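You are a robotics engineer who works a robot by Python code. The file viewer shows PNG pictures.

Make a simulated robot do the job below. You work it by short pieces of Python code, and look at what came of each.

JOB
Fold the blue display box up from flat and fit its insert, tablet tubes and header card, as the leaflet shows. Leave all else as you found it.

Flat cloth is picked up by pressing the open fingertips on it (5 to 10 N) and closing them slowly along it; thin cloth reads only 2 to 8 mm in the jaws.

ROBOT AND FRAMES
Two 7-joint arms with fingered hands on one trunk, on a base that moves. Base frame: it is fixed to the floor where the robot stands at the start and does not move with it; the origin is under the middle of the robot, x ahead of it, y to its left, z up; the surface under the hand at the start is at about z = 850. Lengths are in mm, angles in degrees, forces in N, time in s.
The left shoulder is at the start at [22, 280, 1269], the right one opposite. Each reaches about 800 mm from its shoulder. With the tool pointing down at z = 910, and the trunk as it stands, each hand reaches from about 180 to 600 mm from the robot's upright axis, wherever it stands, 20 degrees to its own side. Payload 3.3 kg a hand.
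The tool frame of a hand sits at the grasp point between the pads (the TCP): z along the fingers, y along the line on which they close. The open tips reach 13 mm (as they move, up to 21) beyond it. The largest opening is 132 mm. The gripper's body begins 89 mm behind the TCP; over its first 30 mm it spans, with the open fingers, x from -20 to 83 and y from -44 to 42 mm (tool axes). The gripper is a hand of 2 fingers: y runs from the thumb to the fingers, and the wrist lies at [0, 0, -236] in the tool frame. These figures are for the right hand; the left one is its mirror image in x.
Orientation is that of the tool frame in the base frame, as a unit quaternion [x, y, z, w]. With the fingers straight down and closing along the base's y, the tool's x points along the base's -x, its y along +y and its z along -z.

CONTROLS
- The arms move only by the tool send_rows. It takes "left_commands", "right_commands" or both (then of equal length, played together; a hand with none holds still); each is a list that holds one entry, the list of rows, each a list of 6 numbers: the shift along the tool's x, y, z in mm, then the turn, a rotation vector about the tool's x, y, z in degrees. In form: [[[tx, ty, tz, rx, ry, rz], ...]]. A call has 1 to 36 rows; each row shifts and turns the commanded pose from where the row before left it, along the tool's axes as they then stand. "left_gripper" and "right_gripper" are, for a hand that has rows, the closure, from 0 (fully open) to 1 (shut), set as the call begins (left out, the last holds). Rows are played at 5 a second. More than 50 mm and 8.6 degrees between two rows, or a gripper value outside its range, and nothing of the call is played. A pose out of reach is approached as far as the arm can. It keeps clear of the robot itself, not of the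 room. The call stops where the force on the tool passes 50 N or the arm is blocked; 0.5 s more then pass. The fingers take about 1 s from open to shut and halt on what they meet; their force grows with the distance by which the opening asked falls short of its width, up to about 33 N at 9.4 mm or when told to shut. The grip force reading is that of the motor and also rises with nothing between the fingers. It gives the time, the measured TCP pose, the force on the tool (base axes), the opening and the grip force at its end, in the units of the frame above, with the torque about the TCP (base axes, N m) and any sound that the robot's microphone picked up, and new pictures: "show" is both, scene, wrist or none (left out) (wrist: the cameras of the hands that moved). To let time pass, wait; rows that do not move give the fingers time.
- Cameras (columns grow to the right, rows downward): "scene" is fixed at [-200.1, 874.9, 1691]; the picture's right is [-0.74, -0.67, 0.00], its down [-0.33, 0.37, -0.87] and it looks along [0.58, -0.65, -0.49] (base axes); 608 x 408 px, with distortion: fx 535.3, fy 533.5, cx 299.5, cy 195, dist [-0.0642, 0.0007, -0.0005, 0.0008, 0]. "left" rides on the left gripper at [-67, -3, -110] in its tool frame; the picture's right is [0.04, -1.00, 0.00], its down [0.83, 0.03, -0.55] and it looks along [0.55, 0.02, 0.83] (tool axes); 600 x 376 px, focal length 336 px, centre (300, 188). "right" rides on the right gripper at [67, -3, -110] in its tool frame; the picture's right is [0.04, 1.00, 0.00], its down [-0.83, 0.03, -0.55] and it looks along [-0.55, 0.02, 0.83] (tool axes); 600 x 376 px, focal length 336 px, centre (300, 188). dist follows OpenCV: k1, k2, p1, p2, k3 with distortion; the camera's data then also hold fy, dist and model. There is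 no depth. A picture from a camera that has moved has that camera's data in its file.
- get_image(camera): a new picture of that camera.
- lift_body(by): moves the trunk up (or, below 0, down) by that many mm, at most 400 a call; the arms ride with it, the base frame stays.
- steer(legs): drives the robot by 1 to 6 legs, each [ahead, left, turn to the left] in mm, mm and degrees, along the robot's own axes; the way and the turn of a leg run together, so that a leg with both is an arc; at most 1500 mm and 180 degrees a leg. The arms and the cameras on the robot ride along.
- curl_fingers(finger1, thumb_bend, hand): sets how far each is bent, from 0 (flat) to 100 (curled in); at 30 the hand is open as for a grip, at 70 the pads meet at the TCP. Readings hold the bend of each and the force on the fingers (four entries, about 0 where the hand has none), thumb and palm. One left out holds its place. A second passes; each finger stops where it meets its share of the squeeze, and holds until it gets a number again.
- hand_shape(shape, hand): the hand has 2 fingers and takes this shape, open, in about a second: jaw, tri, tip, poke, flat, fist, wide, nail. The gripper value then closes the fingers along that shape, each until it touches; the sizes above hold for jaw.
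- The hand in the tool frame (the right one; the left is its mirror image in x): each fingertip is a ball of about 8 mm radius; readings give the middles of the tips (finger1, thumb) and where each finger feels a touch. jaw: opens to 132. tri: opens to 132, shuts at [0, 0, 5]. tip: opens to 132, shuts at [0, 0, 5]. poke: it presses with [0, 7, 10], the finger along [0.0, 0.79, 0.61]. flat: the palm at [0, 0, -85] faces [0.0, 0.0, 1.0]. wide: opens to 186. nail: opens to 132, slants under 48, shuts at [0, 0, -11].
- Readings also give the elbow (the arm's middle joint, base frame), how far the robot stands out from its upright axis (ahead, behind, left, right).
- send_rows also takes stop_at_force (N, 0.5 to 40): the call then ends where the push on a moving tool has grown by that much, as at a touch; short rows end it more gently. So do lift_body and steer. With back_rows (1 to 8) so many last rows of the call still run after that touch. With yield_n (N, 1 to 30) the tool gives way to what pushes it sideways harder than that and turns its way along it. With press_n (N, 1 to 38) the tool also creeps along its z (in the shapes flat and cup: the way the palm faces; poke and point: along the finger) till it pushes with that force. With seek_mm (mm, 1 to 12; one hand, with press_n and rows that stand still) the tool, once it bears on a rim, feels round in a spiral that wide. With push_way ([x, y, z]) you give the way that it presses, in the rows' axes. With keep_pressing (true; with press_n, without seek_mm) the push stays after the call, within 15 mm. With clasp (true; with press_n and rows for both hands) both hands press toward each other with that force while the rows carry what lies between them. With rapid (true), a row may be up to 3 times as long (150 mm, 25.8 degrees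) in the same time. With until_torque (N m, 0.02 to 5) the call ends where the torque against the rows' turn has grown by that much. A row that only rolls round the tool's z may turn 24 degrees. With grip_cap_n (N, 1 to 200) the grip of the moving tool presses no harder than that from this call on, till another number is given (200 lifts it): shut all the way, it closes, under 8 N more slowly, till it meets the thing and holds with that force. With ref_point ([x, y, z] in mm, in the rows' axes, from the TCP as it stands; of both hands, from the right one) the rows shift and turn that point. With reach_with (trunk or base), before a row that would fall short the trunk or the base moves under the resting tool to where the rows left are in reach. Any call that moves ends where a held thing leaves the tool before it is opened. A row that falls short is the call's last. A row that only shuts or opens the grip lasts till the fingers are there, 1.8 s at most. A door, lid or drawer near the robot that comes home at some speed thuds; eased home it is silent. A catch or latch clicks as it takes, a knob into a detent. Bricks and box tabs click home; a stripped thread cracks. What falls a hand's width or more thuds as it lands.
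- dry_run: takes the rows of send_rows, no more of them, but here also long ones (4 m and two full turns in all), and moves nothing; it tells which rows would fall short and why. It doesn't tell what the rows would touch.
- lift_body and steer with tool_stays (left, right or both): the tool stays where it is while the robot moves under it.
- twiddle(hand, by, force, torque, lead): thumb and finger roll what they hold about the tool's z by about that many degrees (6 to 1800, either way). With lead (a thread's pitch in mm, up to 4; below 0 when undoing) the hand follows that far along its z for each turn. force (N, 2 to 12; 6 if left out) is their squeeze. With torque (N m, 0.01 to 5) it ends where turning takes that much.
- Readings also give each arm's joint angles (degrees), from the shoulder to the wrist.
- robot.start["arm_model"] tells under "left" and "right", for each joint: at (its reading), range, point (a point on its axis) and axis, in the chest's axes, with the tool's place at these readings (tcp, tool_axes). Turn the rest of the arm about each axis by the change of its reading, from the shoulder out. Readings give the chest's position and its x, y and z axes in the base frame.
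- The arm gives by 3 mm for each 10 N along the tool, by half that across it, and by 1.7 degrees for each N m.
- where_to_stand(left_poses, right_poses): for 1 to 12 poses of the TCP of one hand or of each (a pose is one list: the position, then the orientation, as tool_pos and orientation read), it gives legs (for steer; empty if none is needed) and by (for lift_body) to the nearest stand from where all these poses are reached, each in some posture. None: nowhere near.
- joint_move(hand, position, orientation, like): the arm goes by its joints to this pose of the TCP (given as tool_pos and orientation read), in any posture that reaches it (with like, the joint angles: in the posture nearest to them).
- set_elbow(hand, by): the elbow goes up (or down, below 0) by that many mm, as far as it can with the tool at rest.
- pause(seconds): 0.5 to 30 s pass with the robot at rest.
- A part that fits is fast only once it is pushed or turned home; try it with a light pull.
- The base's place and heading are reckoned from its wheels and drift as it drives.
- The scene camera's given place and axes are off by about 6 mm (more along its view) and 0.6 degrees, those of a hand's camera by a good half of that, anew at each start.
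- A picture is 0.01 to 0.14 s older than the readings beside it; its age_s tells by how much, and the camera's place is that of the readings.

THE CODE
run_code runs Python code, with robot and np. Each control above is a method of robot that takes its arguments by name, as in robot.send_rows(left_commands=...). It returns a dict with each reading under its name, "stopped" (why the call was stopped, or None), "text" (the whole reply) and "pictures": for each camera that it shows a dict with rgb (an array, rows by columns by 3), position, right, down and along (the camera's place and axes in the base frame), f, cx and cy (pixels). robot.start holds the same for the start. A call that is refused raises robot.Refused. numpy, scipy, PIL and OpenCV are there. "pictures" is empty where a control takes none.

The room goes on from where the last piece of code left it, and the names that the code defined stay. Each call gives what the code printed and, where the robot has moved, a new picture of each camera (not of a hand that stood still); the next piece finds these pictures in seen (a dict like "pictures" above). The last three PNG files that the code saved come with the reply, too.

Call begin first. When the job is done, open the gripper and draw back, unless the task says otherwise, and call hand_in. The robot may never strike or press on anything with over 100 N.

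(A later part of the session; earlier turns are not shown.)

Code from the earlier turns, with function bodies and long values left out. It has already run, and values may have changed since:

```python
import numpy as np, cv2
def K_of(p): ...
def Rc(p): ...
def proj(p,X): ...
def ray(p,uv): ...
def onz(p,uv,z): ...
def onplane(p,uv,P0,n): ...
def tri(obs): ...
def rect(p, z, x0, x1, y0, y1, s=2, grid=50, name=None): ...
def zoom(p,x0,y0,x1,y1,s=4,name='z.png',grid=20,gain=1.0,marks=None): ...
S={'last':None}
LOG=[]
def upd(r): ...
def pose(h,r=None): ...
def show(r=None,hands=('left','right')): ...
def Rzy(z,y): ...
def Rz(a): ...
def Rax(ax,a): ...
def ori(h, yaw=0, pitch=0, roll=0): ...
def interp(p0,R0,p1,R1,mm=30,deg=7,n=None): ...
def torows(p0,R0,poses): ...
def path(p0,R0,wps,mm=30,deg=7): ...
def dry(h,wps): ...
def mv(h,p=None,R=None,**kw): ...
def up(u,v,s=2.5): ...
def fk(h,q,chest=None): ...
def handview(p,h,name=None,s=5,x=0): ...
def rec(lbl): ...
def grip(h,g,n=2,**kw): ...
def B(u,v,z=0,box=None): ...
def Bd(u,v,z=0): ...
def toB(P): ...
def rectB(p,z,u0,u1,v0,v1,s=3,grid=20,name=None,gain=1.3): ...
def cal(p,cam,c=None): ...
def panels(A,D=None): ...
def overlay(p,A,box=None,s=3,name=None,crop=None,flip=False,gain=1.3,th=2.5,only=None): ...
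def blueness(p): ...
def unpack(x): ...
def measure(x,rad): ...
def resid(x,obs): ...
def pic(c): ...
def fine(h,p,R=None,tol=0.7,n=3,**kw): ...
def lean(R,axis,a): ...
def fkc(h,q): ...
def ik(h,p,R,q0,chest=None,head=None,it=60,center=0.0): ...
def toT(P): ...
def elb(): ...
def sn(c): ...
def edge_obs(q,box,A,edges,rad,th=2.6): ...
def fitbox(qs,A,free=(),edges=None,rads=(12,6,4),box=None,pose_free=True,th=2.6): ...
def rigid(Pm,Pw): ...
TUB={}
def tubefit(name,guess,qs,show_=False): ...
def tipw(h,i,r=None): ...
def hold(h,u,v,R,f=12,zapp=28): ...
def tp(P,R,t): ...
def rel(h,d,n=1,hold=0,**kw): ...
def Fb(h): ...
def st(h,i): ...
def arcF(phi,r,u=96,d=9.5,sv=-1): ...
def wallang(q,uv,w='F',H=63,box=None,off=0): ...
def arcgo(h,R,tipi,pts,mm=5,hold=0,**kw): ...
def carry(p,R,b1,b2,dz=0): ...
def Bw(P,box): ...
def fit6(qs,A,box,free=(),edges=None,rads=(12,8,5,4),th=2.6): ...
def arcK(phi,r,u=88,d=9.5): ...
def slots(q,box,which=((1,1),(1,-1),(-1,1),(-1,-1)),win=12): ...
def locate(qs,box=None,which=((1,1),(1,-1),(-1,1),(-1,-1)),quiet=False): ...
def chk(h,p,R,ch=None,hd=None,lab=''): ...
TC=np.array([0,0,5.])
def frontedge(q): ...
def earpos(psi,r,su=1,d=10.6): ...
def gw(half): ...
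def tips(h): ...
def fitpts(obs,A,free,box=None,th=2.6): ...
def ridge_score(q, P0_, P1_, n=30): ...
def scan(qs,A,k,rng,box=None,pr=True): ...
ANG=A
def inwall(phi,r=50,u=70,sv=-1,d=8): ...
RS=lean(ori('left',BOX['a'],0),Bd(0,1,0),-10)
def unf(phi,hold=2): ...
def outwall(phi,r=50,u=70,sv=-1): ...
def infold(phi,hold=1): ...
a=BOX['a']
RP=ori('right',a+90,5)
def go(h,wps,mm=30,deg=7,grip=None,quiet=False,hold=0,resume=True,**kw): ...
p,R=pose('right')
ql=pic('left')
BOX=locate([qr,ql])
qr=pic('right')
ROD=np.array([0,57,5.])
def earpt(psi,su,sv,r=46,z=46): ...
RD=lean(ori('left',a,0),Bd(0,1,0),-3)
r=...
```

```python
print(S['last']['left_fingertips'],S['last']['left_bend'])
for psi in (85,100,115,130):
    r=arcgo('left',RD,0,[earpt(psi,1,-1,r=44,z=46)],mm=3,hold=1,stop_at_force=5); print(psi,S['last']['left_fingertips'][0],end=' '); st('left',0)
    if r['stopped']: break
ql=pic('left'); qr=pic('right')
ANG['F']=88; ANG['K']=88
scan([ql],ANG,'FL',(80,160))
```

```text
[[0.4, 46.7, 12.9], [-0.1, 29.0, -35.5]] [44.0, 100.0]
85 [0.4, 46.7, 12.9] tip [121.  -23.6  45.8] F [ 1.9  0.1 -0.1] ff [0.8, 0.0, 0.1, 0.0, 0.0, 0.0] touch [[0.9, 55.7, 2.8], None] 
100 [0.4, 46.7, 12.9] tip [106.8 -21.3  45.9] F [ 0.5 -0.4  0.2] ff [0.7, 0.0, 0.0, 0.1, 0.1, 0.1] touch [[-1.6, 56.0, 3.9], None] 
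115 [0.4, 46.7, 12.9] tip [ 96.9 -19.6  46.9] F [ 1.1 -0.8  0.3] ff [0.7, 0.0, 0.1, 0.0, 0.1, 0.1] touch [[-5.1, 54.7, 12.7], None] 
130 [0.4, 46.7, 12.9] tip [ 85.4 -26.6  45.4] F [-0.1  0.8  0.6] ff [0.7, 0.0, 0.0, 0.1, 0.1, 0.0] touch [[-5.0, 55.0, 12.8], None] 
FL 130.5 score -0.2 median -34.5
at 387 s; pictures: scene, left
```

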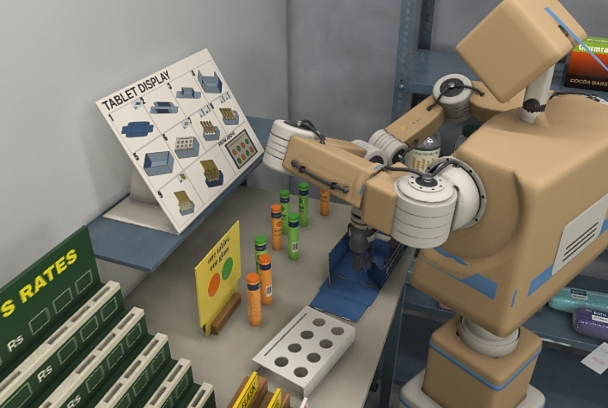

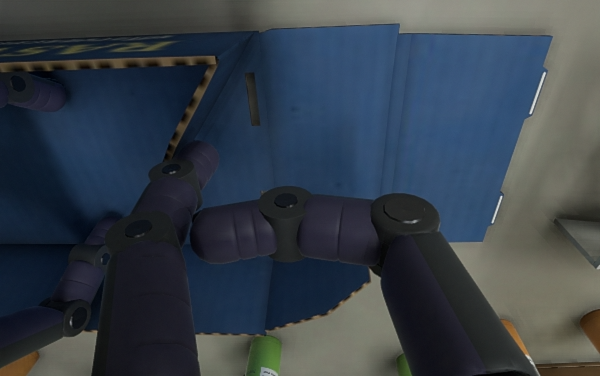

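```python
r=arcgo('left',RD,0,[earpt(p_,1,-1,r=44,z=46) for p_ in (115,100,85,65,55)],mm=5,hold=1); st('left',0)
ql=pic('left'); qr=pic('right'); BOX=locate([ql,qr])
ANG['FL']=scan([ql],ANG,'FL',(50,140)); overlay(ql,ANG,s=2,name='a.png');
```

```text
tip [137.7 -34.9  46.7] F [-0.3  0.3 -0.6] ff [0.1, 0.1, 0.0, 0.0, 0.0, 0.0] touch None 
too few slots 1
FL 77.5 score 0.0 median -50.5
at 390 s; pictures: scene, left, a.png
```

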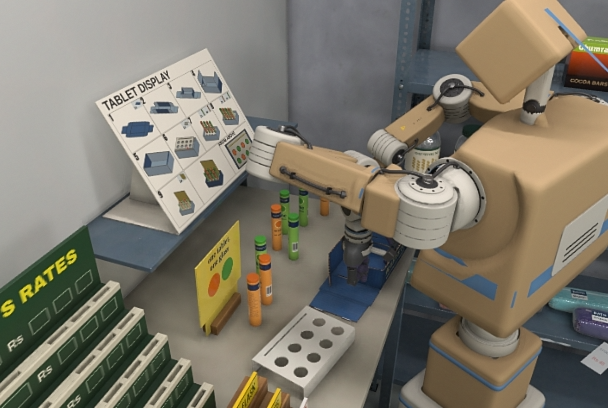

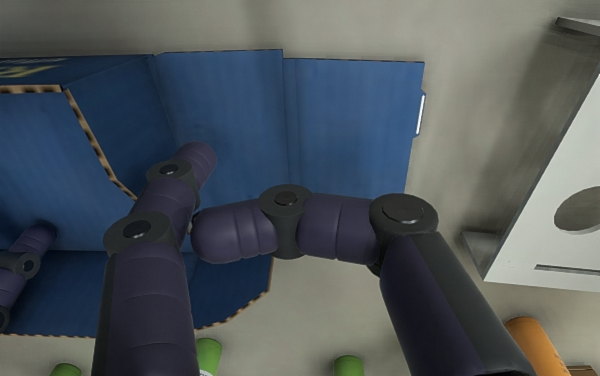

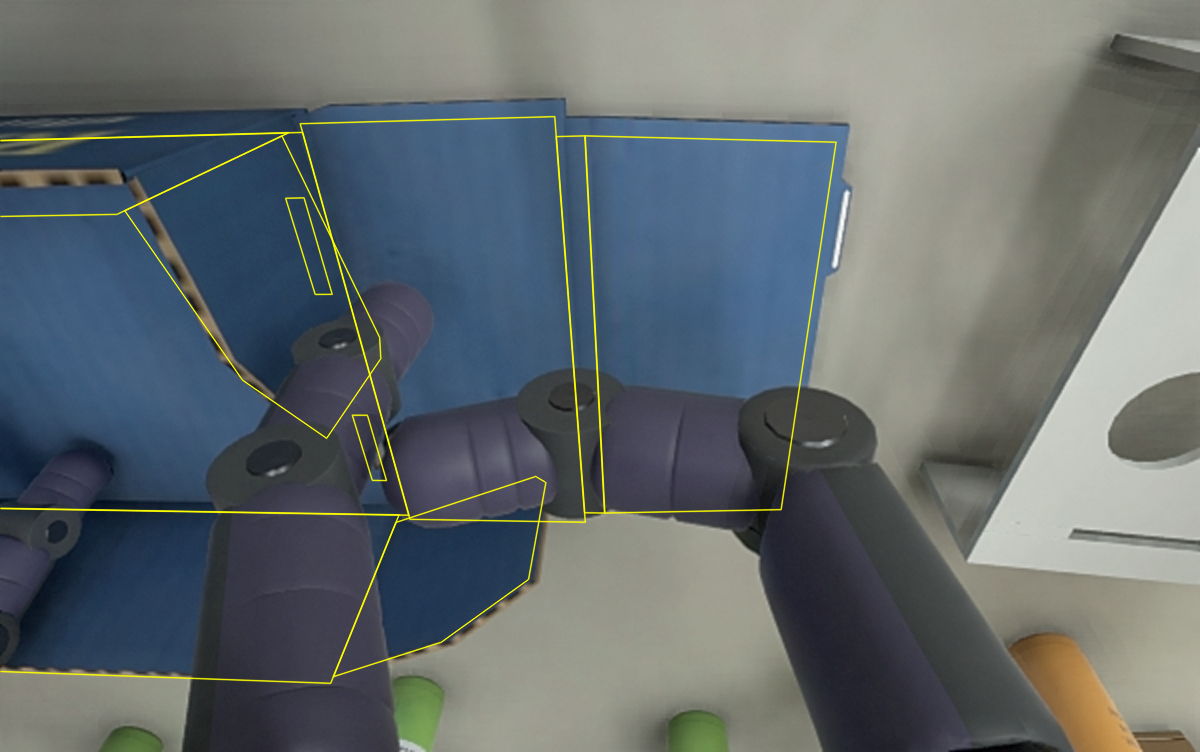

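```python
LE=[('Li',0,1),('Li',1,2),('Li',2,3),('L',0,1),('L',2,3)]
b,_=fitbox([ql],ANG,edges=LE,rads=(14,8,4)); print(slots(qr,BOX)); BOX=b
r=arcgo('left',RD,0,[earpt(p_,1,-1,r=42,z=46) for p_ in (70,85,100,115,130)],mm=4,stop_at_force=5); st('left',0)
r=arcgo('left',RD,0,[earpt(141,1,-1,r=42,z=46)],mm=3,hold=4,stop_at_force=5); st('left',0)
r=arcgo('left',RD,0,[earpt(p_,1,-1,r=44,z=46) for p_ in (115,100,85,65,55)],mm=5,hold=1); st('left',0)
r=arcgo('left',RD,0,[B(150,-30,100),B(150,30,100)],mm=15)
ql=pic('left'); b,_=fitbox([ql],ANG,edges=LE,rads=(8,4)); BOX=b
ANG['F']=scan([ql],ANG,'F',(70,110));ANG['FL']=scan([ql],ANG,'FL',(50,140)); overlay(ql,ANG,s=2,name='a.png');
for k,X in TUB.items(): print(k,toB(X))
```

```text
fit [18] rms 0.29 [414.4 -94.9 850. ] 14.02 {}
[((102, 35.5), array([424. ,  11.7, 852.6]))]
tip [ 86.4 -28.1  44.4] F [ 1.5 -0.   0.1] ff [0.9, 0.0, 0.0, 0.0, 0.0, 0.0] touch [[-5.0, 55.8, 12.7], None] 
tip [ 82.1 -30.9  47.5] F [0.7 0.5 0.8] ff [0.9, 0.0, 0.0, 0.0, 0.0, 0.1] touch [[-5.4, 52.9, 13.1], None] 
tip [138.  -36.2  47.1] F [-0.3 -0.6  0.5] ff [0.1, 0.0, 0.0, 0.1, 0.1, 0.0] touch None 
fit [14] rms 0.5 [414.6 -95.8 850. ] 13.6 {}
F 70.0 score -99 median -99.0
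FL 91.0 score 0.3 median -99.0
o1 [-156.7  220.6    2. ]
g1 [-76.8 240.4   2. ]
g2 [-12.6 265.5   2. ]
o2 [ 69.2 246.5   2. ]
g3 [ 85.  185.6   2. ]
g4 [211.8 204.8   2. ]
o3 [275.  157.8   2. ]
at 401 s; pictures: scene, left, a.png
```

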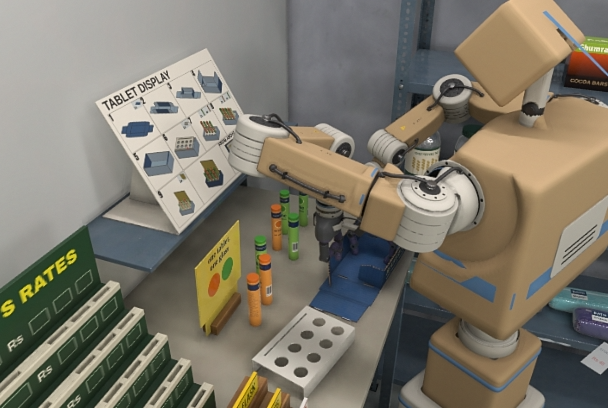

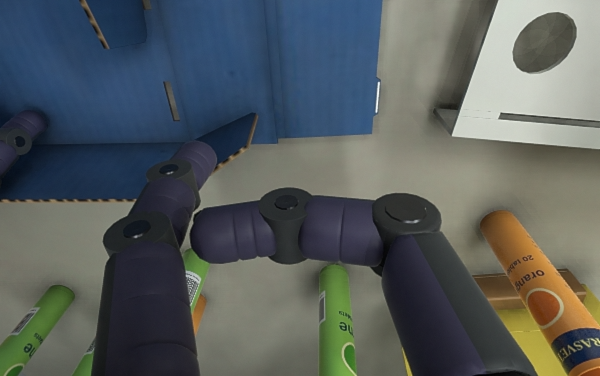

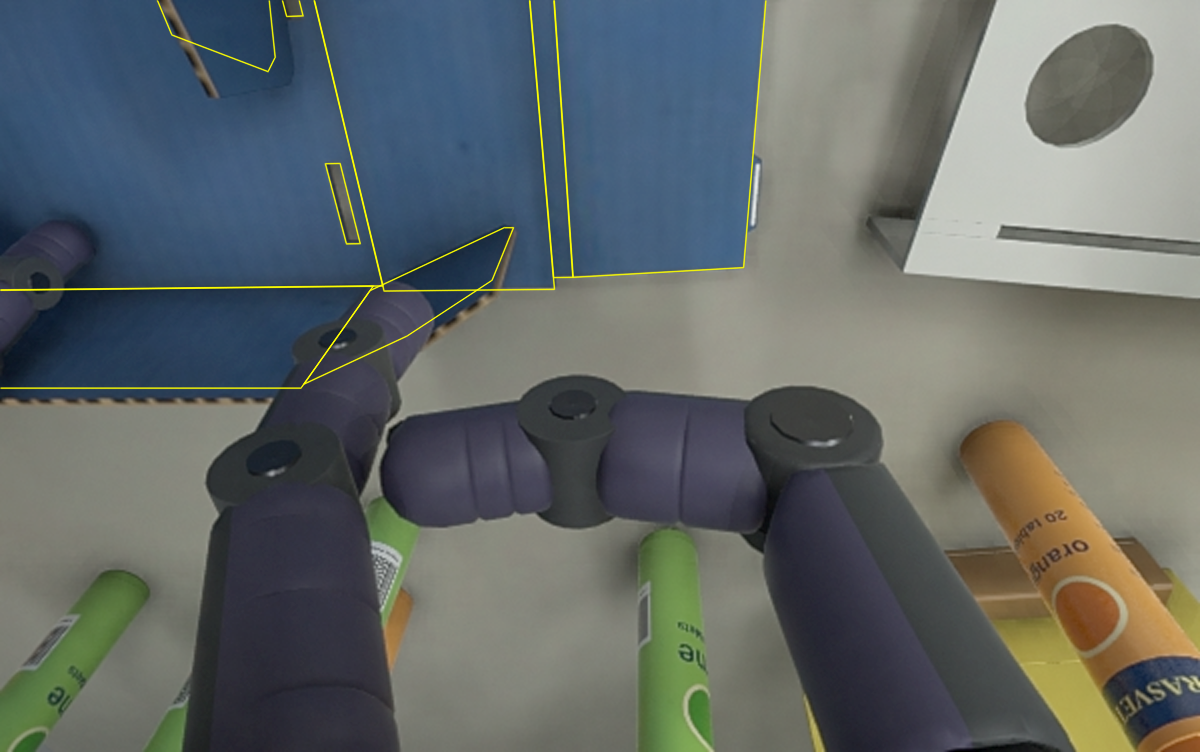

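```python
ANG['F']=88; ANG['K']=84
r=arcgo('left',RD,0,[B(156,74,100),B(156,74,47)],mm=12,stop_at_force=5); st('left',0)
for ps_ in [(25,40),(55,70),(85,100),(115,130)]:
    r=arcgo('left',RD,0,[earpt(p_,1,1,r=44,z=46) for p_ in ps_],mm=3,stop_at_force=5); print(ps_,S['last']['left_fingertips'][0],end=' '); st('left',0)
    if r['stopped']: break
if not r['stopped']:
    r=arcgo('left',RD,0,[earpt(143,1,1,r=42,z=46)],mm=3,hold=6,stop_at_force=5); st('left',0)
    r=arcgo('left',RD,0,[earpt(p_,1,1,r=44,z=46) for p_ in (125,110,95,80,65,55)],mm=5,hold=1); st('left',0)
    r=arcgo('left',RD,0,[B(150,30,100)],mm=15)
    r=go('left',[(B(130,0,130),ori('left',a-90,0))],quiet=True)
ql=pic('left'); zoom(ql,100,0,550,376,3,'a.png',gain=1.5);
```

```text
tip [155.9  75.7  47.4] F [ 0.5 -0.1  0.2] ff [0.1, 0.0, 0.0, 0.0, 0.0, 0.0] touch None 
(25, 40) [0.8, 47.7, 12.4] tip [146.1  48.3  47.2] F [0.8 0.2 0.2] ff [0.7, 0.0, 0.0, 0.0, 0.0, 0.0] touch [[-4.6, 54.7, 2.4], None] 
(55, 70) [-0.2, 48.2, 13.1] tip [129.4  27.1  43.4] F [ 0.7 -0.6  0.1] ff [0.9, 0.0, 0.0, 0.1, 0.1, 0.0] touch [[-1.7, 57.4, -0.3], None] 
(85, 100) [-0.2, 48.2, 13.1] tip [109.3  20.3  46.6] F [0.2 0.1 0.1] ff [0.7, 0.0, 0.1, 0.0, 0.1, 0.1] touch [[0.4, 56.0, 2.8], None] 
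(115, 130) [-0.2, 48.2, 13.1] tip [85.  22.8 45.8] F [ 1.2 -0.8  0.1] ff [0.8, 0.0, 0.0, 0.0, 0.0, 0.0] touch [[5.4, 54.5, 14.3], None] 
tip [76.5 33.8 45.8] F [ 0.5  0.  -0.1] ff [0.8, 0.0, 0.0, 0.1, 0.0, 0.1] touch [[5.1, 55.0, 12.7], None] 
tip [139.   34.9  46.8] F [-0.8  0.2  0.7] ff [0.0, 0.0, 0.0, 0.0, 0.0, 0.0] touch None
at 425 s; pictures: scene, left, a.png
```

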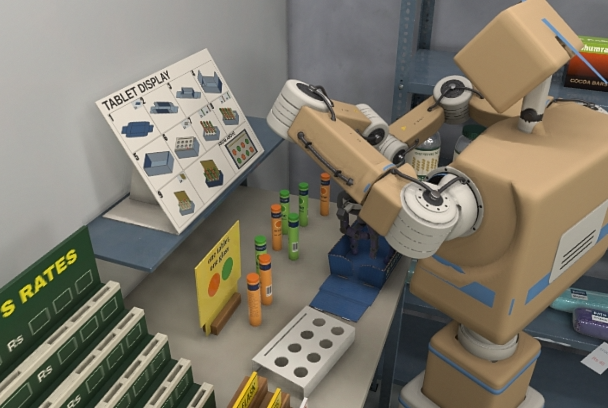

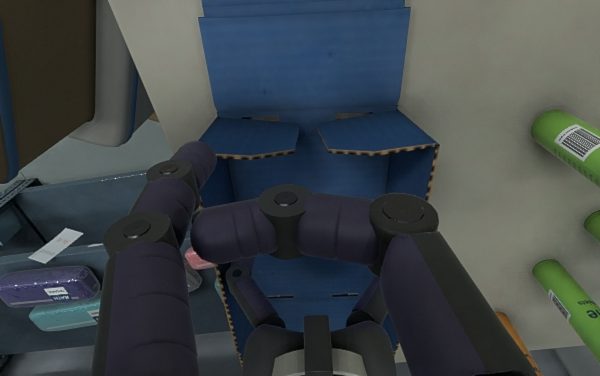

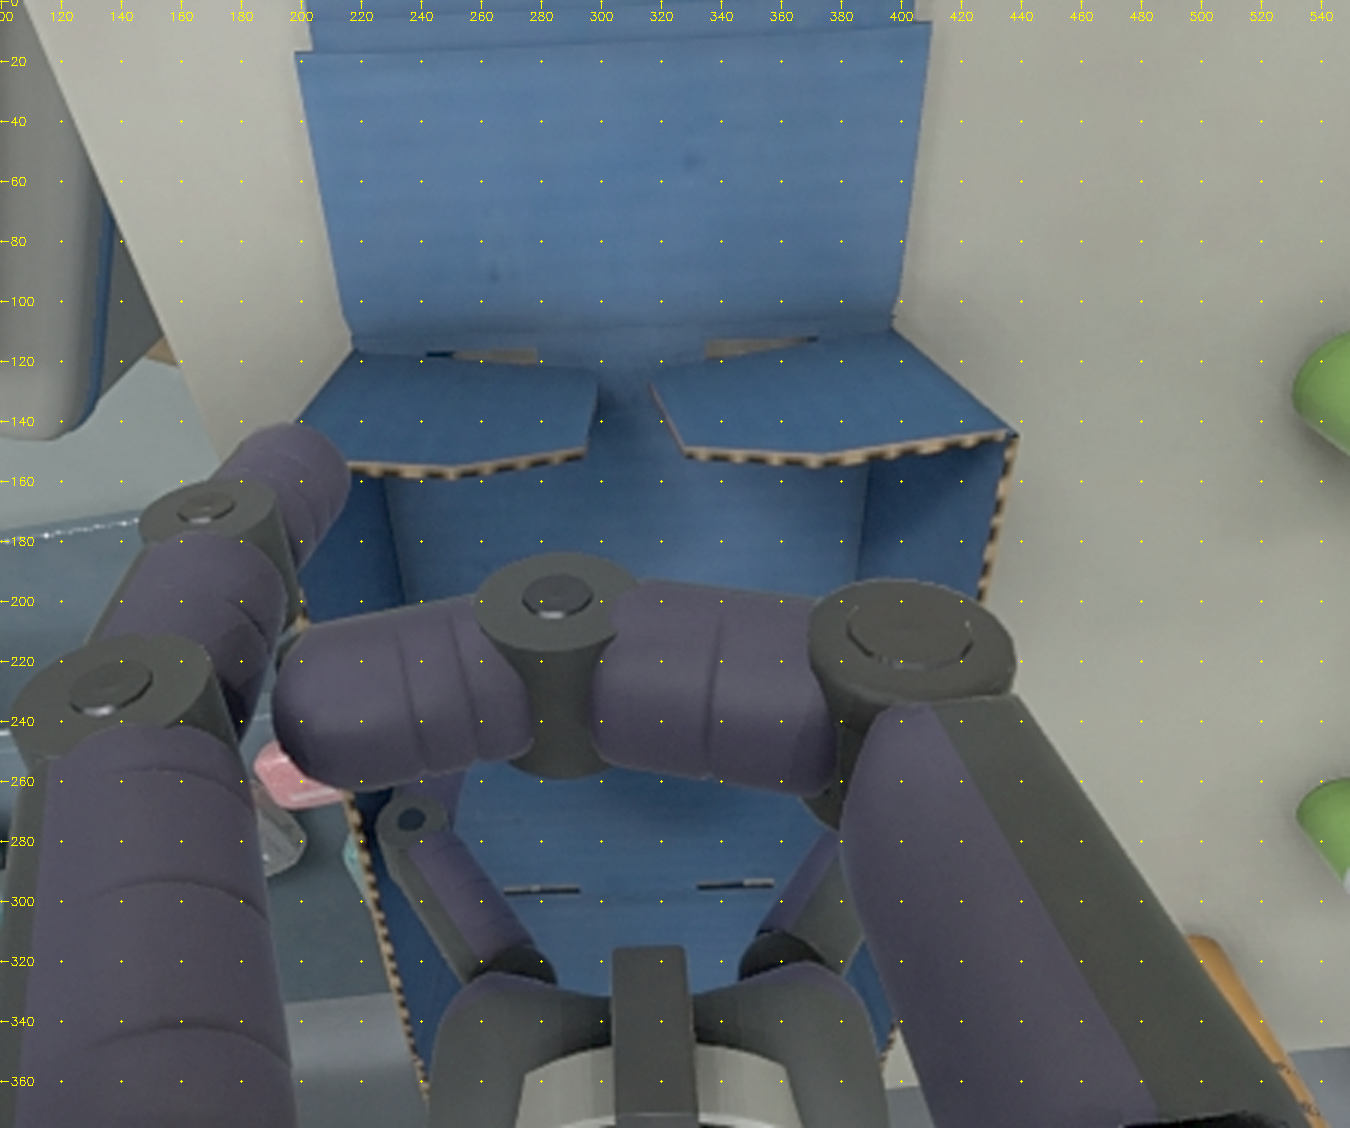

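```python
ANG.update(FL=95,KL=97)
p,R=pose('right'); r=go('right',[(p+[0,0,100],R),(B(-110,0,125),ori('right',a+45,0))],mm=20,quiet=True); elb()
upd(robot.hand_shape(shape='jaw',hand='left'))
ql=pic('left'); qr=pic('right'); BOX=locate([ql,qr],which=((-1,1),(-1,-1)))
for k,rg in (('F',(70,125)),('K',(70,125))): ANG[k]=scan([ql],ANG,k,rg)
a=BOX['a']; RODR=np.array([0,50,10.])
for yaw in (a,a+45,a+90):
  for P in (B(-153,-88,46),B(-153,88,46),B(-80,-30,46)):
    Rr=ori('right',yaw,0); chk('right',*tp(P,Rr,RODR),lab=str(round(yaw)))
chk('left',B(10,0,17),ori('left',a-90,6))
```

```text
elbows T: L [ 438.7   59.2 1364. ] R [ 159.6 -454.4 1338. ] base [49.6, -30.6, -7.7] chest [60.0, -30.5, 1265.3]
locate 4 {'c': array([414.7, -95.2, 850. ]), 'a': 13.861899168256912} [1.7 0.7 0.9 1.7] T [ 350.6 -241.1  850. ]
F 85.5 score 22.0 median -29.1
K 83.0 score 26.8 median -38.1
14 right [ 102   29 -121  108  -63    2   55] err 0.0 m 21 elbowT [  93. -537. 1303.] wristT [ 234. -429. 1213.]
14 right [  93   -9 -144   33  -55   44   33] err 0.0 m 3 elbowT [ 199. -391. 1253.] wristT [ 389. -409. 1193.]
14 right [ 101   11 -120   93  -61    8   60] err 0.0 m 23 elbowT [ 157. -472. 1303.] wristT [ 295. -360. 1212.]
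59 right [ 101   22 -121   99  -62    6    9] err 0.0 m 22 elbowT [ 119. -515. 1303.] wristT [ 268. -416. 1213.]
59 right [  95  -11 -147   35  -32   56   12] err 105.1 m 0 elbowT [ 203. -379. 1263.] wristT [ 393. -389. 1201.]
59 right [  99    4 -121   81  -62   13   11] err 0.0 m 22 elbowT [ 176. -443. 1296.] wristT [ 328. -345. 1211.]
104 right [ 101   15 -121   96  -61    7  -32] err 0.0 m 23 elbowT [ 143. -489. 1303.] wristT [ 285. -382. 1212.]
104 right [  95  -15 -147   33  -24   60  -23] err 136.3 m 0 elbowT [ 207. -360. 1263.] wristT [ 399. -362. 1206.]
104 right [  99   -3 -120   74  -62   16  -33] err 0.0 m 20 elbowT [ 192. -410. 1291.] wristT [ 345. -311. 1210.]
 left [  89  -10 -114   75  -61    2   18] err 0.0 m 13 elbowT [ 402.  -19. 1247.] wristT [ 354. -198. 1172.]
at 429 s; pictures: scene, right, left
```

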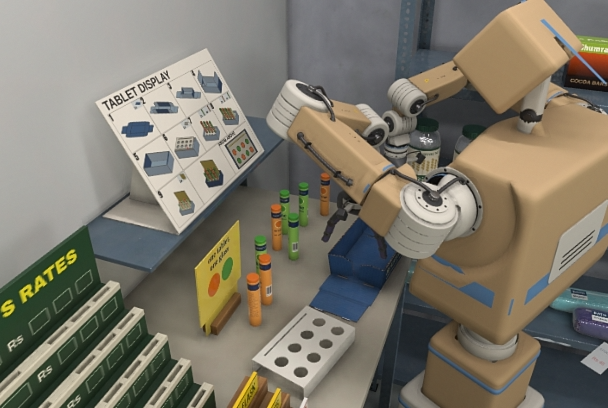

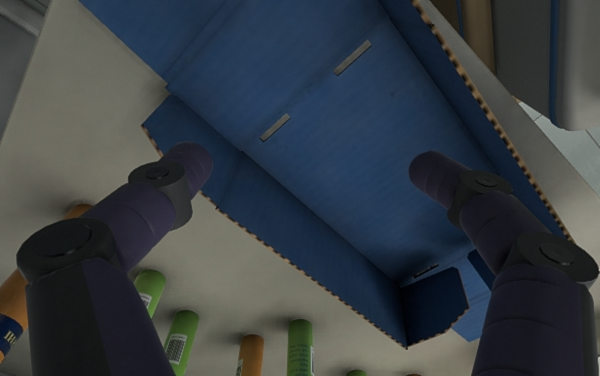

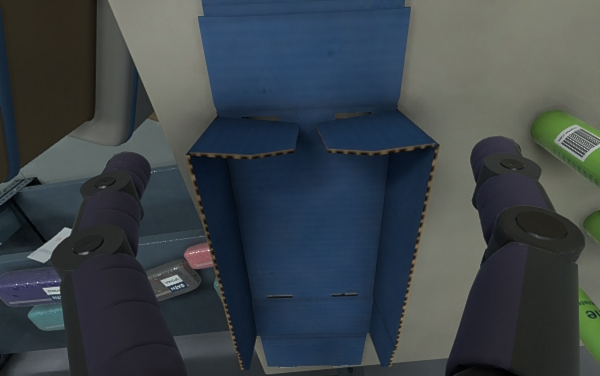

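```python
RLh=ori('left',a-90,6)
r=go('left',[(B(25,-1,100),RLh),(B(20,-1,55),RLh)],mm=15,grip=0.62,quiet=True); print(fine('left',B(20,-1,42),RLh,tol=1))
hold('left',20,-1,RLh,f=16,zapp=26); print(S['last']['left_finger forces'],S['last'].get('left_touch'))
upd(robot.hand_shape(shape='wide',hand='right'))
RR=ori('right',a+90,0)
r=go('right',[(B(-150,0,110),RR)],grip=gw(90),mm=20,quiet=True); elb()
qr=pic('right'); BOX=locate([qr],which=((-1,1),(-1,-1)))
r=go('right',[(B(-151,0,47),RR)],mm=6,stop_at_force=4,quiet=True); print(fine('right',B(-151,0,47),RR,tol=1.2)); tips('right'); elb()
```

```text
[-0.3 -0.5 -0.5]
t 437.6 stopped: None {}
  left [410.2 -76.3 868.1] y [-0.97, -0.23, 0.0] z [0.02, -0.1, -0.99] F [-1.3, 3.1, 17.6] w 51.0 g 0.2 J [93, -10, -121, 80, -54, 5, 23]
   at [19.4  0.1 18.1]
  elbows T: L [ 398.1  -17.4 1269.4] R [ 159.6 -453.4 1338.1] base [49.6, -30.6, -7.7] chest [57.9, -31.5, 1272.7]
[10.1, 0.0, 0.0, 0.0, 7.3, 0.0] [[-4.6, 34.1, 14.3], [-5.2, -37.0, 13.8]]
  elbows T: L [ 400.6  -15.7 1272.5] R [ 152.9 -467.1 1348.5] base [49.6, -30.6, -7.7] chest [58.1, -32.0, 1272.6]
locate 2 {'c': array([414.7, -96.5, 850. ]), 'a': 13.86680992165945} [0.6 0.6] T [ 350.1 -242.4  850. ]
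[-1.6  0.5 -0.3]
  tips [-149.4  -91.7   52.1] [-151.    88.6   53.2] F [-0.1  0.7  0. ] ff 0.1 0.0 
  elbows T: L [ 403.   -17.4 1269.3] R [ 160.4 -463.4 1307.9] base [49.6, -30.6, -7.7] chest [58.0, -31.9, 1272.7]
at 445 s; pictures: scene, right, left
```

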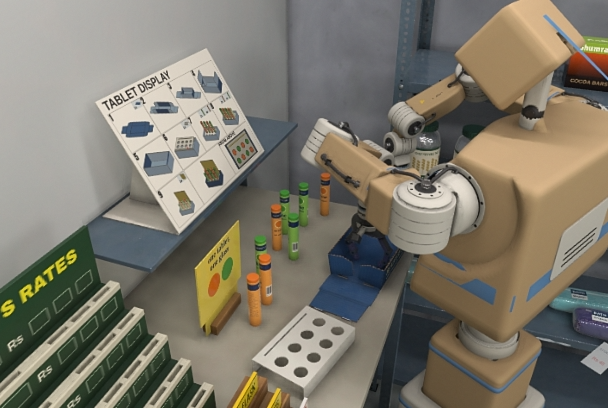

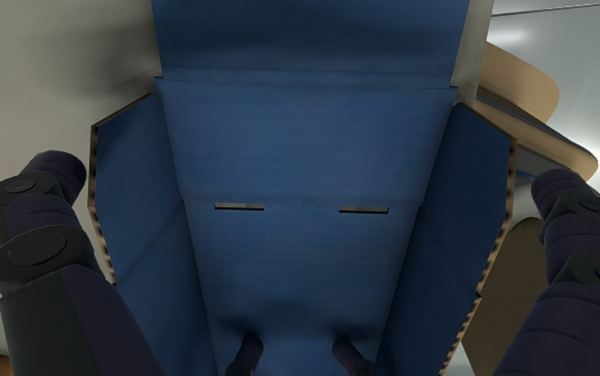

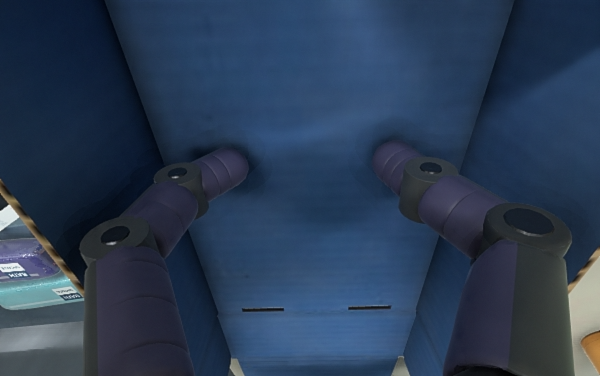

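```python
for psi in (5,18,30,42,55,68):
    u,v=earpos(psi,45,-1)
    r=go('right',[(B(u,0,47),RR)],grip=gw(v),mm=3,hold=3,quiet=True); print(psi,round(v),end=''); tips('right')
    if max(r['right_finger forces'])>3: break
print(Fb('left'))
```

```text
5 73  tips [-151.4  -44.5   39.1] [-151.    57.8   40.6] F [-0.8  0.2  0.7] ff 0.7 1.1 
18 62  tips [-150.6  -62.6   41. ] [-149.5   66.4   41.5] F [0.8 0.7 0.1] ff 0.0 0.5 
30 53  tips [-150.3  -17.3   47.4] [-150.1   31.5   44.3] F [-0.7  0.2  0.5] ff 0.7 0.9 
42 44  tips [-147.6  -17.8   44.1] [-147.7   26.3   43. ] F [-1.7 -0.3 -0.5] ff 0.6 0.7 
55 35  tips [-139.8  -19.9   45.2] [-140.5   28.7   45.1] F [-0.7 -0.5  0.3] ff 0.6 0.7 
68 28  tips [-131.7  -27.1   42.4] [-132.6   27.    44. ] F [-1.1 -0.5  0. ] ff 0.8 0.7 
[ 5.  -1.2 16. ]
at 455 s; pictures: scene, right
```

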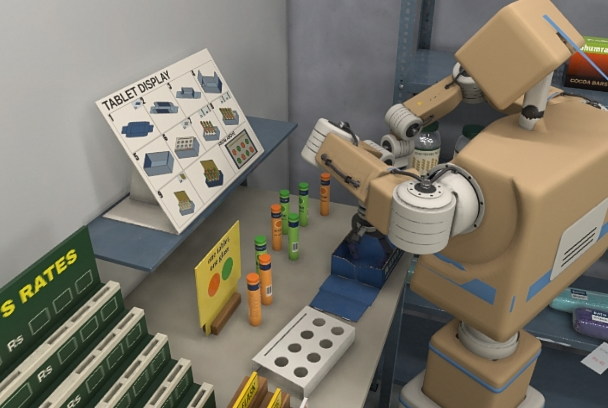

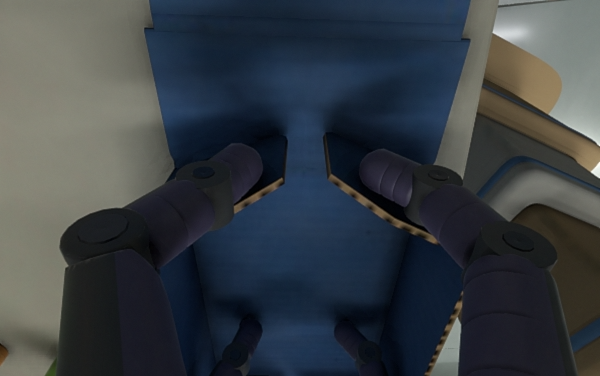

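```python
for u in (-115,-98,-86,-80):
    r=go('right',[(B(u,0,53),RR)],mm=3,quiet=True,stop_at_force=5); print(u,end=''); tips('right')
    if r['stopped']: break
qo=pic('right'); ANG.update(F=85,K=84)
scan([qo],ANG,'FR',(100,170)); scan([qo],ANG,'KR',(100,170))
r=upd(robot.pause(seconds=0.6))
r=go('right',[(B(-135,0,53),RR)],mm=5,quiet=True); tips('right')
r=go('right',[(B(-135,0,115),RR)],mm=15,quiet=True); 
upd(robot.hand_shape(shape='jaw',hand='right'))
qr=pic('right'); 
for k in ('FR','KR'): ANG[k]=scan([qr],ANG,k,(60,130))
overlay(qr,ANG,s=2,name='a.png');
```

```text
-115  tips [-112.7  -27.    47.1] [-112.9   27.1   48.5] F [-2.1 -0.6 -0.8] ff 1.5 0.9 
-98  tips [-98.2 -28.8  49.4] [-98.5  26.3  49.9] F [-2.9  0.7  0.7] ff 2.3 0.9 
-86  tips [-87.7 -25.8  48.9] [-86.5  27.4  49.9] F [-4.1  0.4  0.8] ff 1.9 1.2 
-80  tips [-80.  -25.3  47.6] [-79.2  27.9  49.3] F [-3.7  1.1  0.3] ff 2.1 1.0 
FR 166.0 score -10.7 median -19.3
KR 141.0 score -3.2 median -16.5
   (touch lost, resuming)
  tips [-135.   -29.9   47.9] [-135.   27.   49.] F [ 0.4 -0.2  0.2] ff 0.0 0.0 
FR 104.5 score 24.7 median -26.1
KR 98.5 score 15.1 median -30.7
at 468 s; pictures: scene, right, a.png
```

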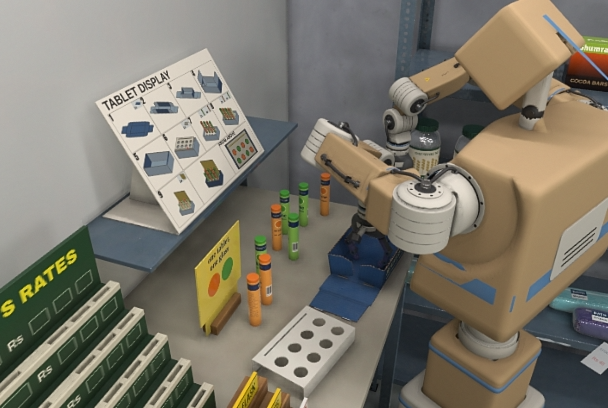

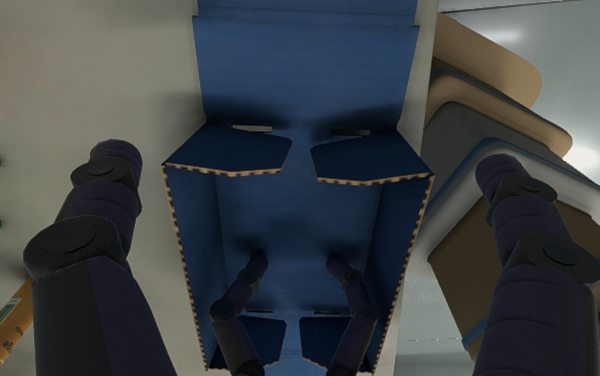

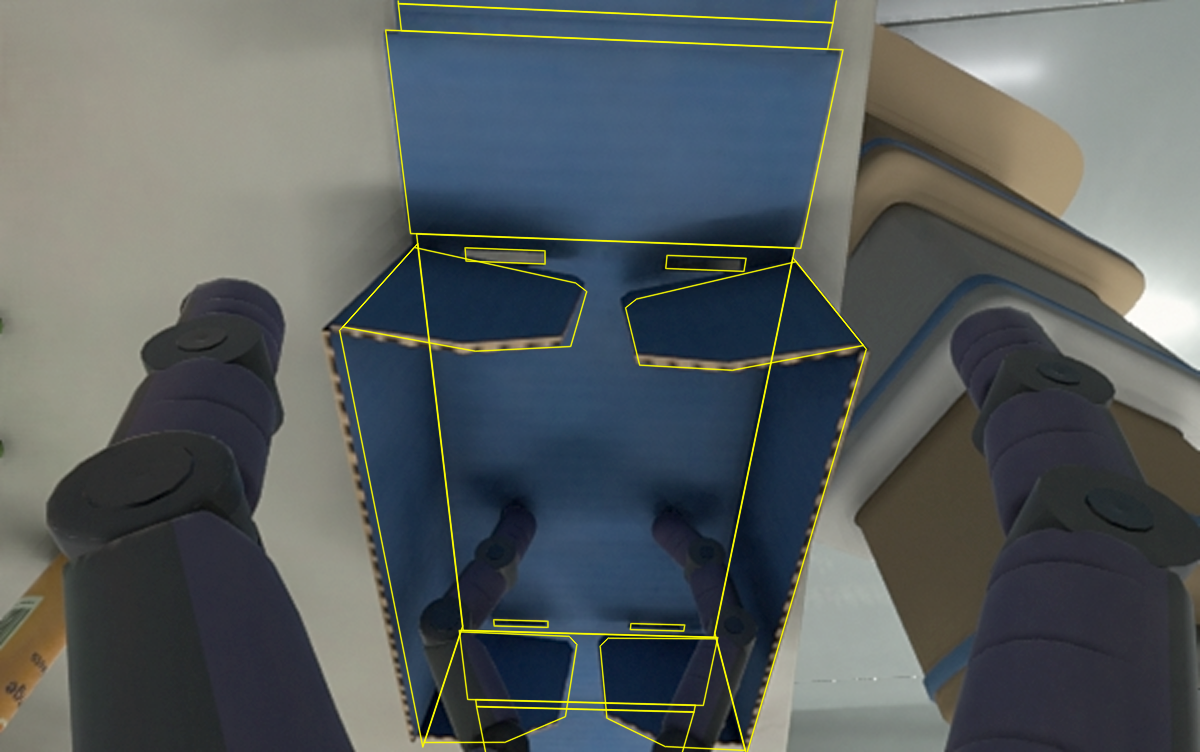

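```python
RR5=ori('right',a+90,4)
r=go('right',[(B(-72,0,100),RR5)],grip=0.8,mm=15,quiet=True)
r=go('right',[(B(-72,0,50),RR5)],mm=6,stop_at_force=4,quiet=True); tips('right')
r=go('right',[(B(-103,0,50),RR5)],mm=3,stop_at_force=5,quiet=True,hold=1); tips('right')
r=go('right',[(B(-75,0,52),RR5)],mm=5,quiet=True); tips('right')
r=go('right',[(B(-75,0,100),RR5),(B(-135,0,115),RR)],mm=15,quiet=True); 
upd(robot.hand_shape(shape='jaw',hand='right'))
qr=pic('right'); BOX=locate([qr])
for k in ('F','K','FR','KR'): ANG[k]=scan([qr],ANG,k,(70,120))
overlay(qr,ANG,s=2,name='a.png');
```

```text
tips [-70.3 -21.2  46.2] [-70.8  21.4  46.7] F [-0.5 -0.3 -0.2] ff 0.1 0.1 
  tips [-102.9  -21.8   42.2] [-102.6   21.    44.1] F [0.6 0.6 0.1] ff 0.5 0.2 
  tips [-75.4 -20.4  43.8] [-75.5  22.4  45.7] F [-0.5  1.2 -0.8] ff 0.0 0.1 
too few slots 0
F 87.5 score 25.2 median -14.6
K 81.5 score 27.8 median -17.5
FR 92.5 score 23.0 median -26.3
KR 86.0 score 28.2 median -30.0
at 480 s; pictures: scene, a.png
```

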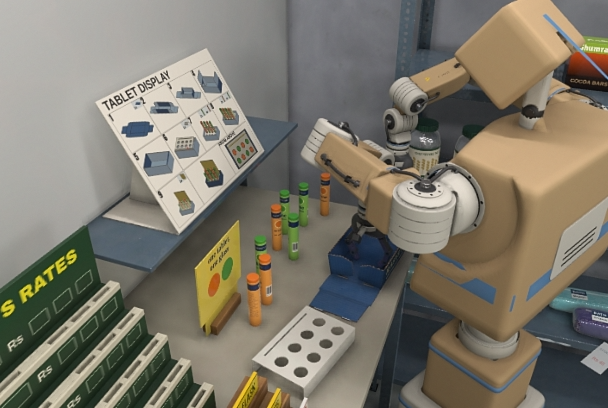

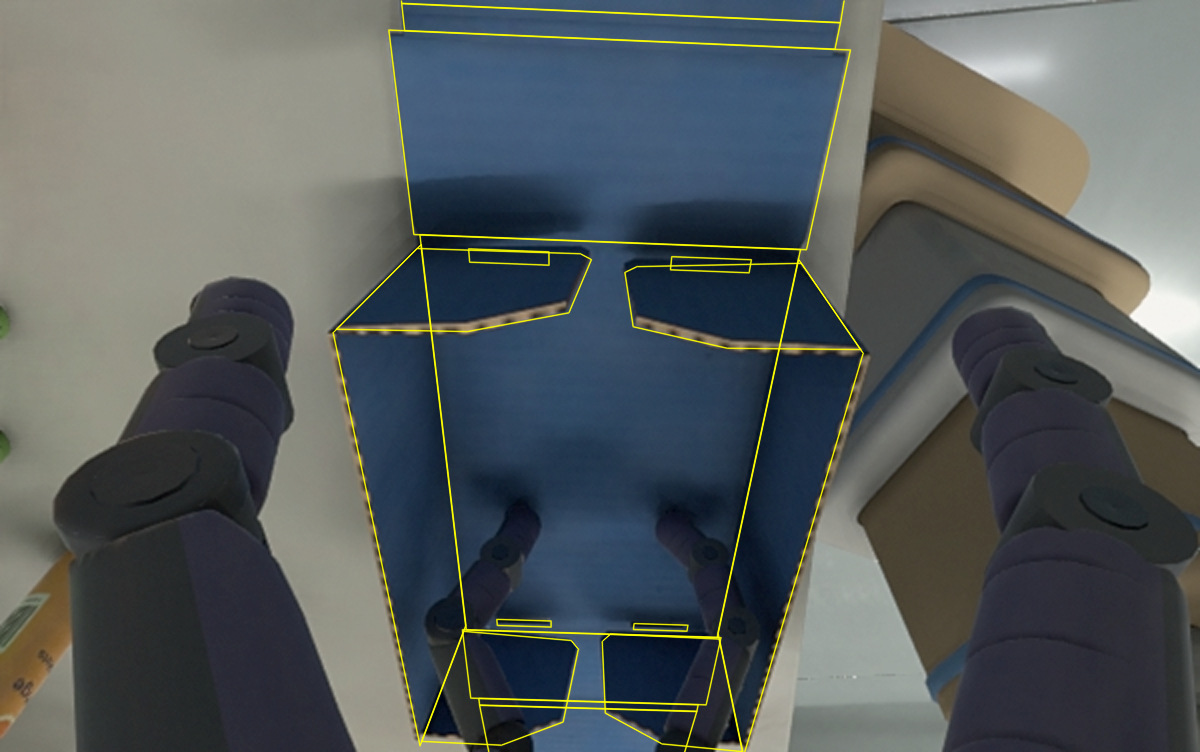

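```python
p,R=pose('left'); r=go('left',[(p+[0,0,95],R),(B(170,0,125),ori('left',a-90,0))],mm=15,quiet=True)
upd(robot.hand_shape(shape='jaw',hand='left'))
ql=pic('left'); qr=pic('right')
EE=[('Li',0,1),('Li',1,2),('Li',2,3),('L',0,1),('L',2,3),('Ri',0,1),('Ri',1,2),('Ri',2,3),('R',0,1),('R',2,3)]
BOX,_=fitbox([ql,qr],ANG,edges=EE,rads=(8,4))
for k in ('F','K'): ANG[k]=scan([ql,qr],ANG,k,(70,120))
for k in ('FL','KL'): ANG[k]=scan([ql],ANG,k,(70,120))
upd(robot.hand_shape(shape='wide',hand='right'))
a=BOX['a']; RR=ori('right',a+90,0)
r=go('right',[(B(0,0,110),RR)],grip=gw(92),mm=20,quiet=True)
r=go('right',[(B(0,0,50),RR)],mm=6,stop_at_force=4,quiet=True); print(fine('right',B(0,0,50),RR,tol=1.2)); tips('right'); elb()
r=grip('right',gw(66),n=6,grip_cap_n=8); tips('right'); show(r,('right',))
```

```text
fit [23, 14] rms 0.52 [415.4 -95.8 850. ] 13.78 {}
F 87.0 score 25.7 median -23.1
K 81.5 score 29.6 median -33.2
FL 98.5 score 2.6 median -35.9
KL 97.0 score 9.7 median -39.6
[-0.6  0.2  0.3]
  tips [ -0.5 -92.9  57.1] [ 0.8 91.7 57. ] F [0.4 0.8 0.4] ff 0.0 0.1 
  elbows T: L [ 457.1   87.3 1357.5] R [ 205.9 -362.8 1295.5] base [49.6, -30.6, -7.7] chest [59.0, -30.0, 1280.5]
  tips [ -0.4 -70.6  43.6] [ 1.1 76.  47.1] F [0.3 1.  1.4] ff 8.9 10.1 
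t 493.5 stopped: None {}
  right [413.5 -95.9 899.3] y [-0.97, -0.24, -0.01] z [0.01, 0.0, -1.0] F [0.9, 0.5, 1.4] w 124.8 g 7.9 J [96, -12, -119, 76, -62, 12, -22]
at 494 s; pictures: scene, right, left
```

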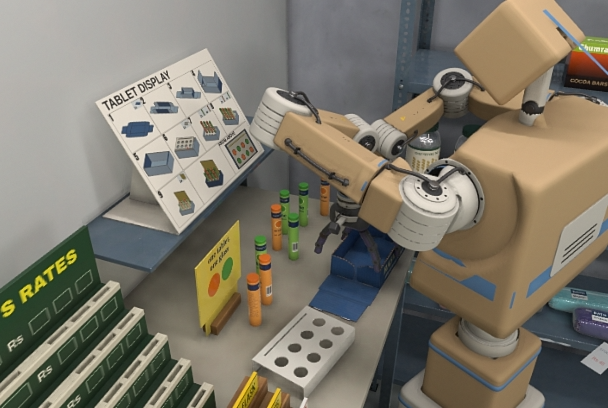

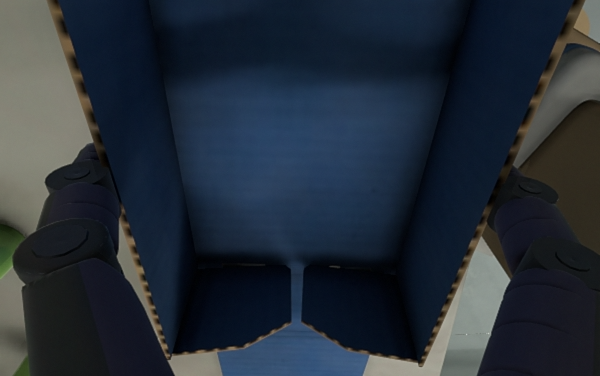

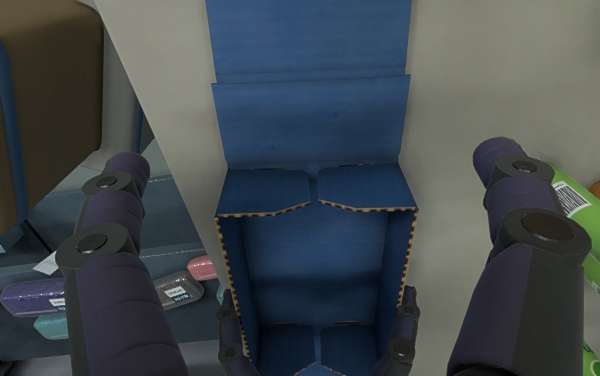

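```python
GP=pose('right')
r=rel('right',[0,0,31],8,2); tips('right')
r=upd(robot.curl_fingers(finger1=100,hand='left')); r=upd(robot.curl_fingers(finger1=100,hand='left'))
for k in range(2): r=upd(robot.curl_fingers(thumb_bend=60,hand='left'))
r=upd(robot.pause(seconds=1.5)); print(r['left_fingertips'],r['left_bend'])
RD=ori('left',a,0)
r=go('left',[(B(225,0,125),RD)],quiet=True)
ql=pic('left'); qr=pic('right'); qs=pic('scene')
A=dict(ANG,F=93,K=93)
bt,A2=fit6([ql,qs,qr],A,{'c':BOX['c']+[0,0,30],'a':a,'t':(0,0)},edges=EE,rads=(14,10,6,4))
print(toB(Bw(panels(A2)['Li'],bt))); overlay(ql,A2,bt,s=2,name='a.png');
```

```text
tips [ -1.5 -69.5  75.9] [-0.2 76.5 79.4] F [-0.2  0.1 -1.4] ff 9.3 9.6 
[[-0.4, -21.0, -44.1], [0.0, -15.1, -2.6]] [100.0, 62.0]
fit6 [18, 28, 7] rms 0.51 {'c': array([418.5, -95.7, 874.4]), 'a': 14.086595778647434, 't': array([-2.4, -1.6])} {}
[[178.7  65.3  26.8]
 [238.5  62.1  28.6]
 [237.7 -58.7  33.6]
 [177.9 -61.3  32.1]]
at 506 s; pictures: scene, right, left, a.png
```

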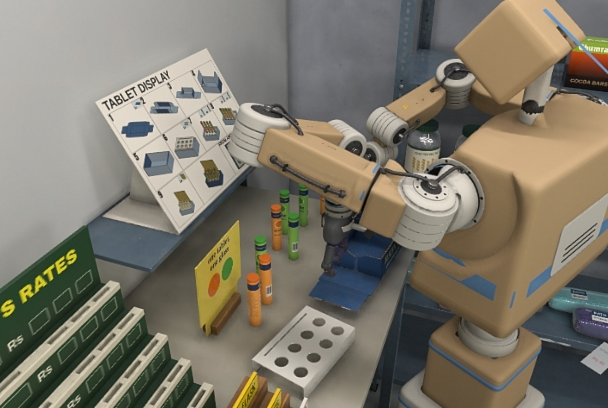

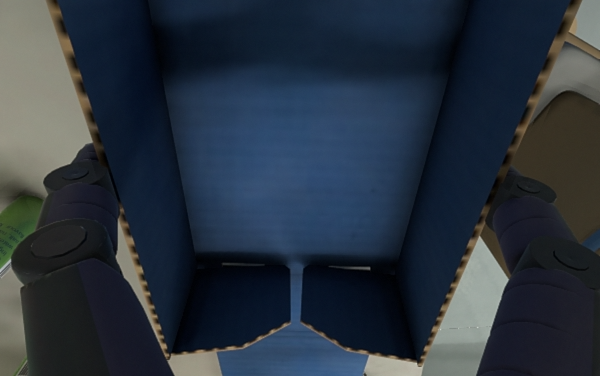

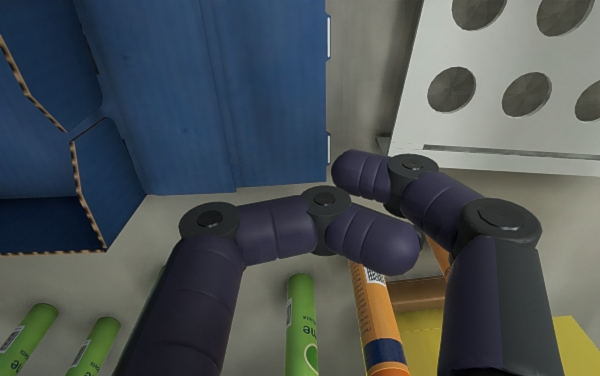

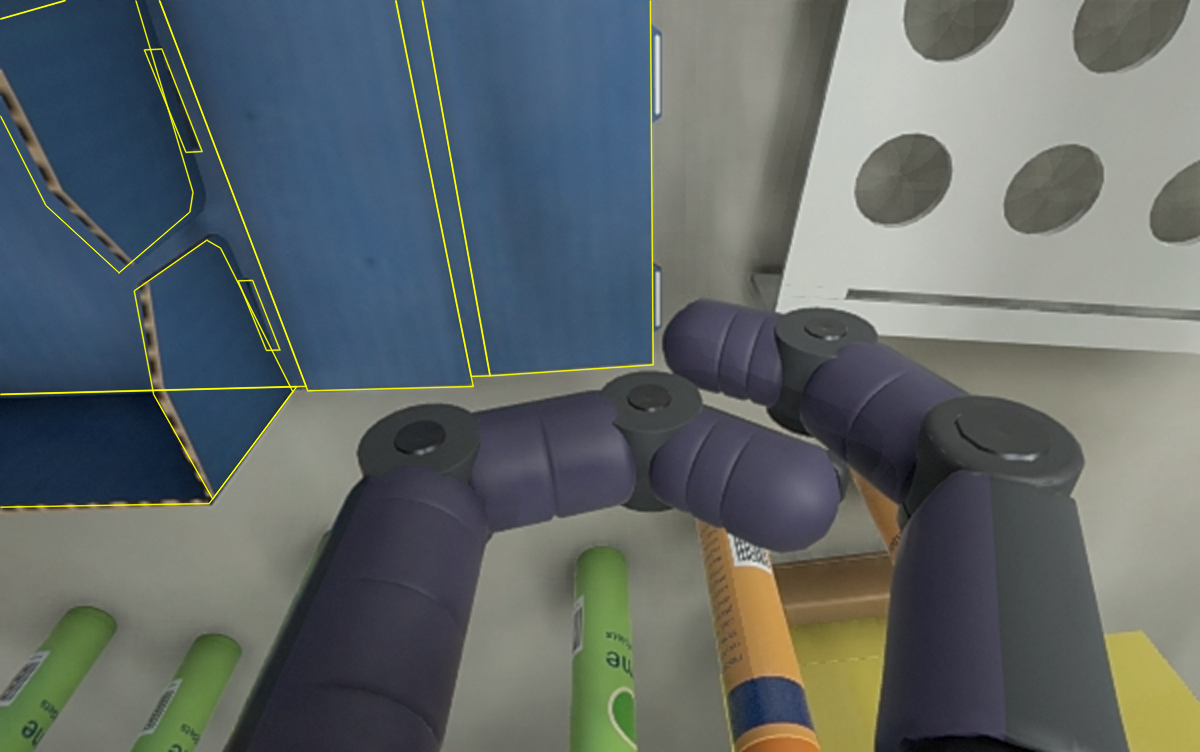

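```python
r=rel('right',[0,0,30],8,2); tips('right')
TH=np.array(S['last']['left_fingertips'][1]); TH[0]=0
r=go('left',[tp(B(253,0,95),RD,TH)],mm=15,quiet=True)
r=go('left',[tp(B(252,0,44),RD,TH)],mm=5,quiet=True,stop_at_force=2.5); st('left',1)
r=go('left',[tp(B(229,0,44),RD,TH)],mm=3,quiet=True,stop_at_force=2.5); st('left',1)
ql=pic('left')
```

```text
tips [ -0.6 -69.  106. ] [  1.1  77.  109.7] F [ 0.   0.  -1.2] ff 9.3 9.6 
tip [251.1   0.2  43.1] F [ 0.3  0.2 -0.5] ff [0.0, 0.1, 0.0, 0.0, 0.0, 0.0] touch None 
tip [227.5  -1.2  44.5] F [ 0.1  0.4 -0.5] ff [0.0, 0.1, 0.0, 0.1, 0.1, 0.1] touch None
at 513 s; pictures: scene, right, left
```

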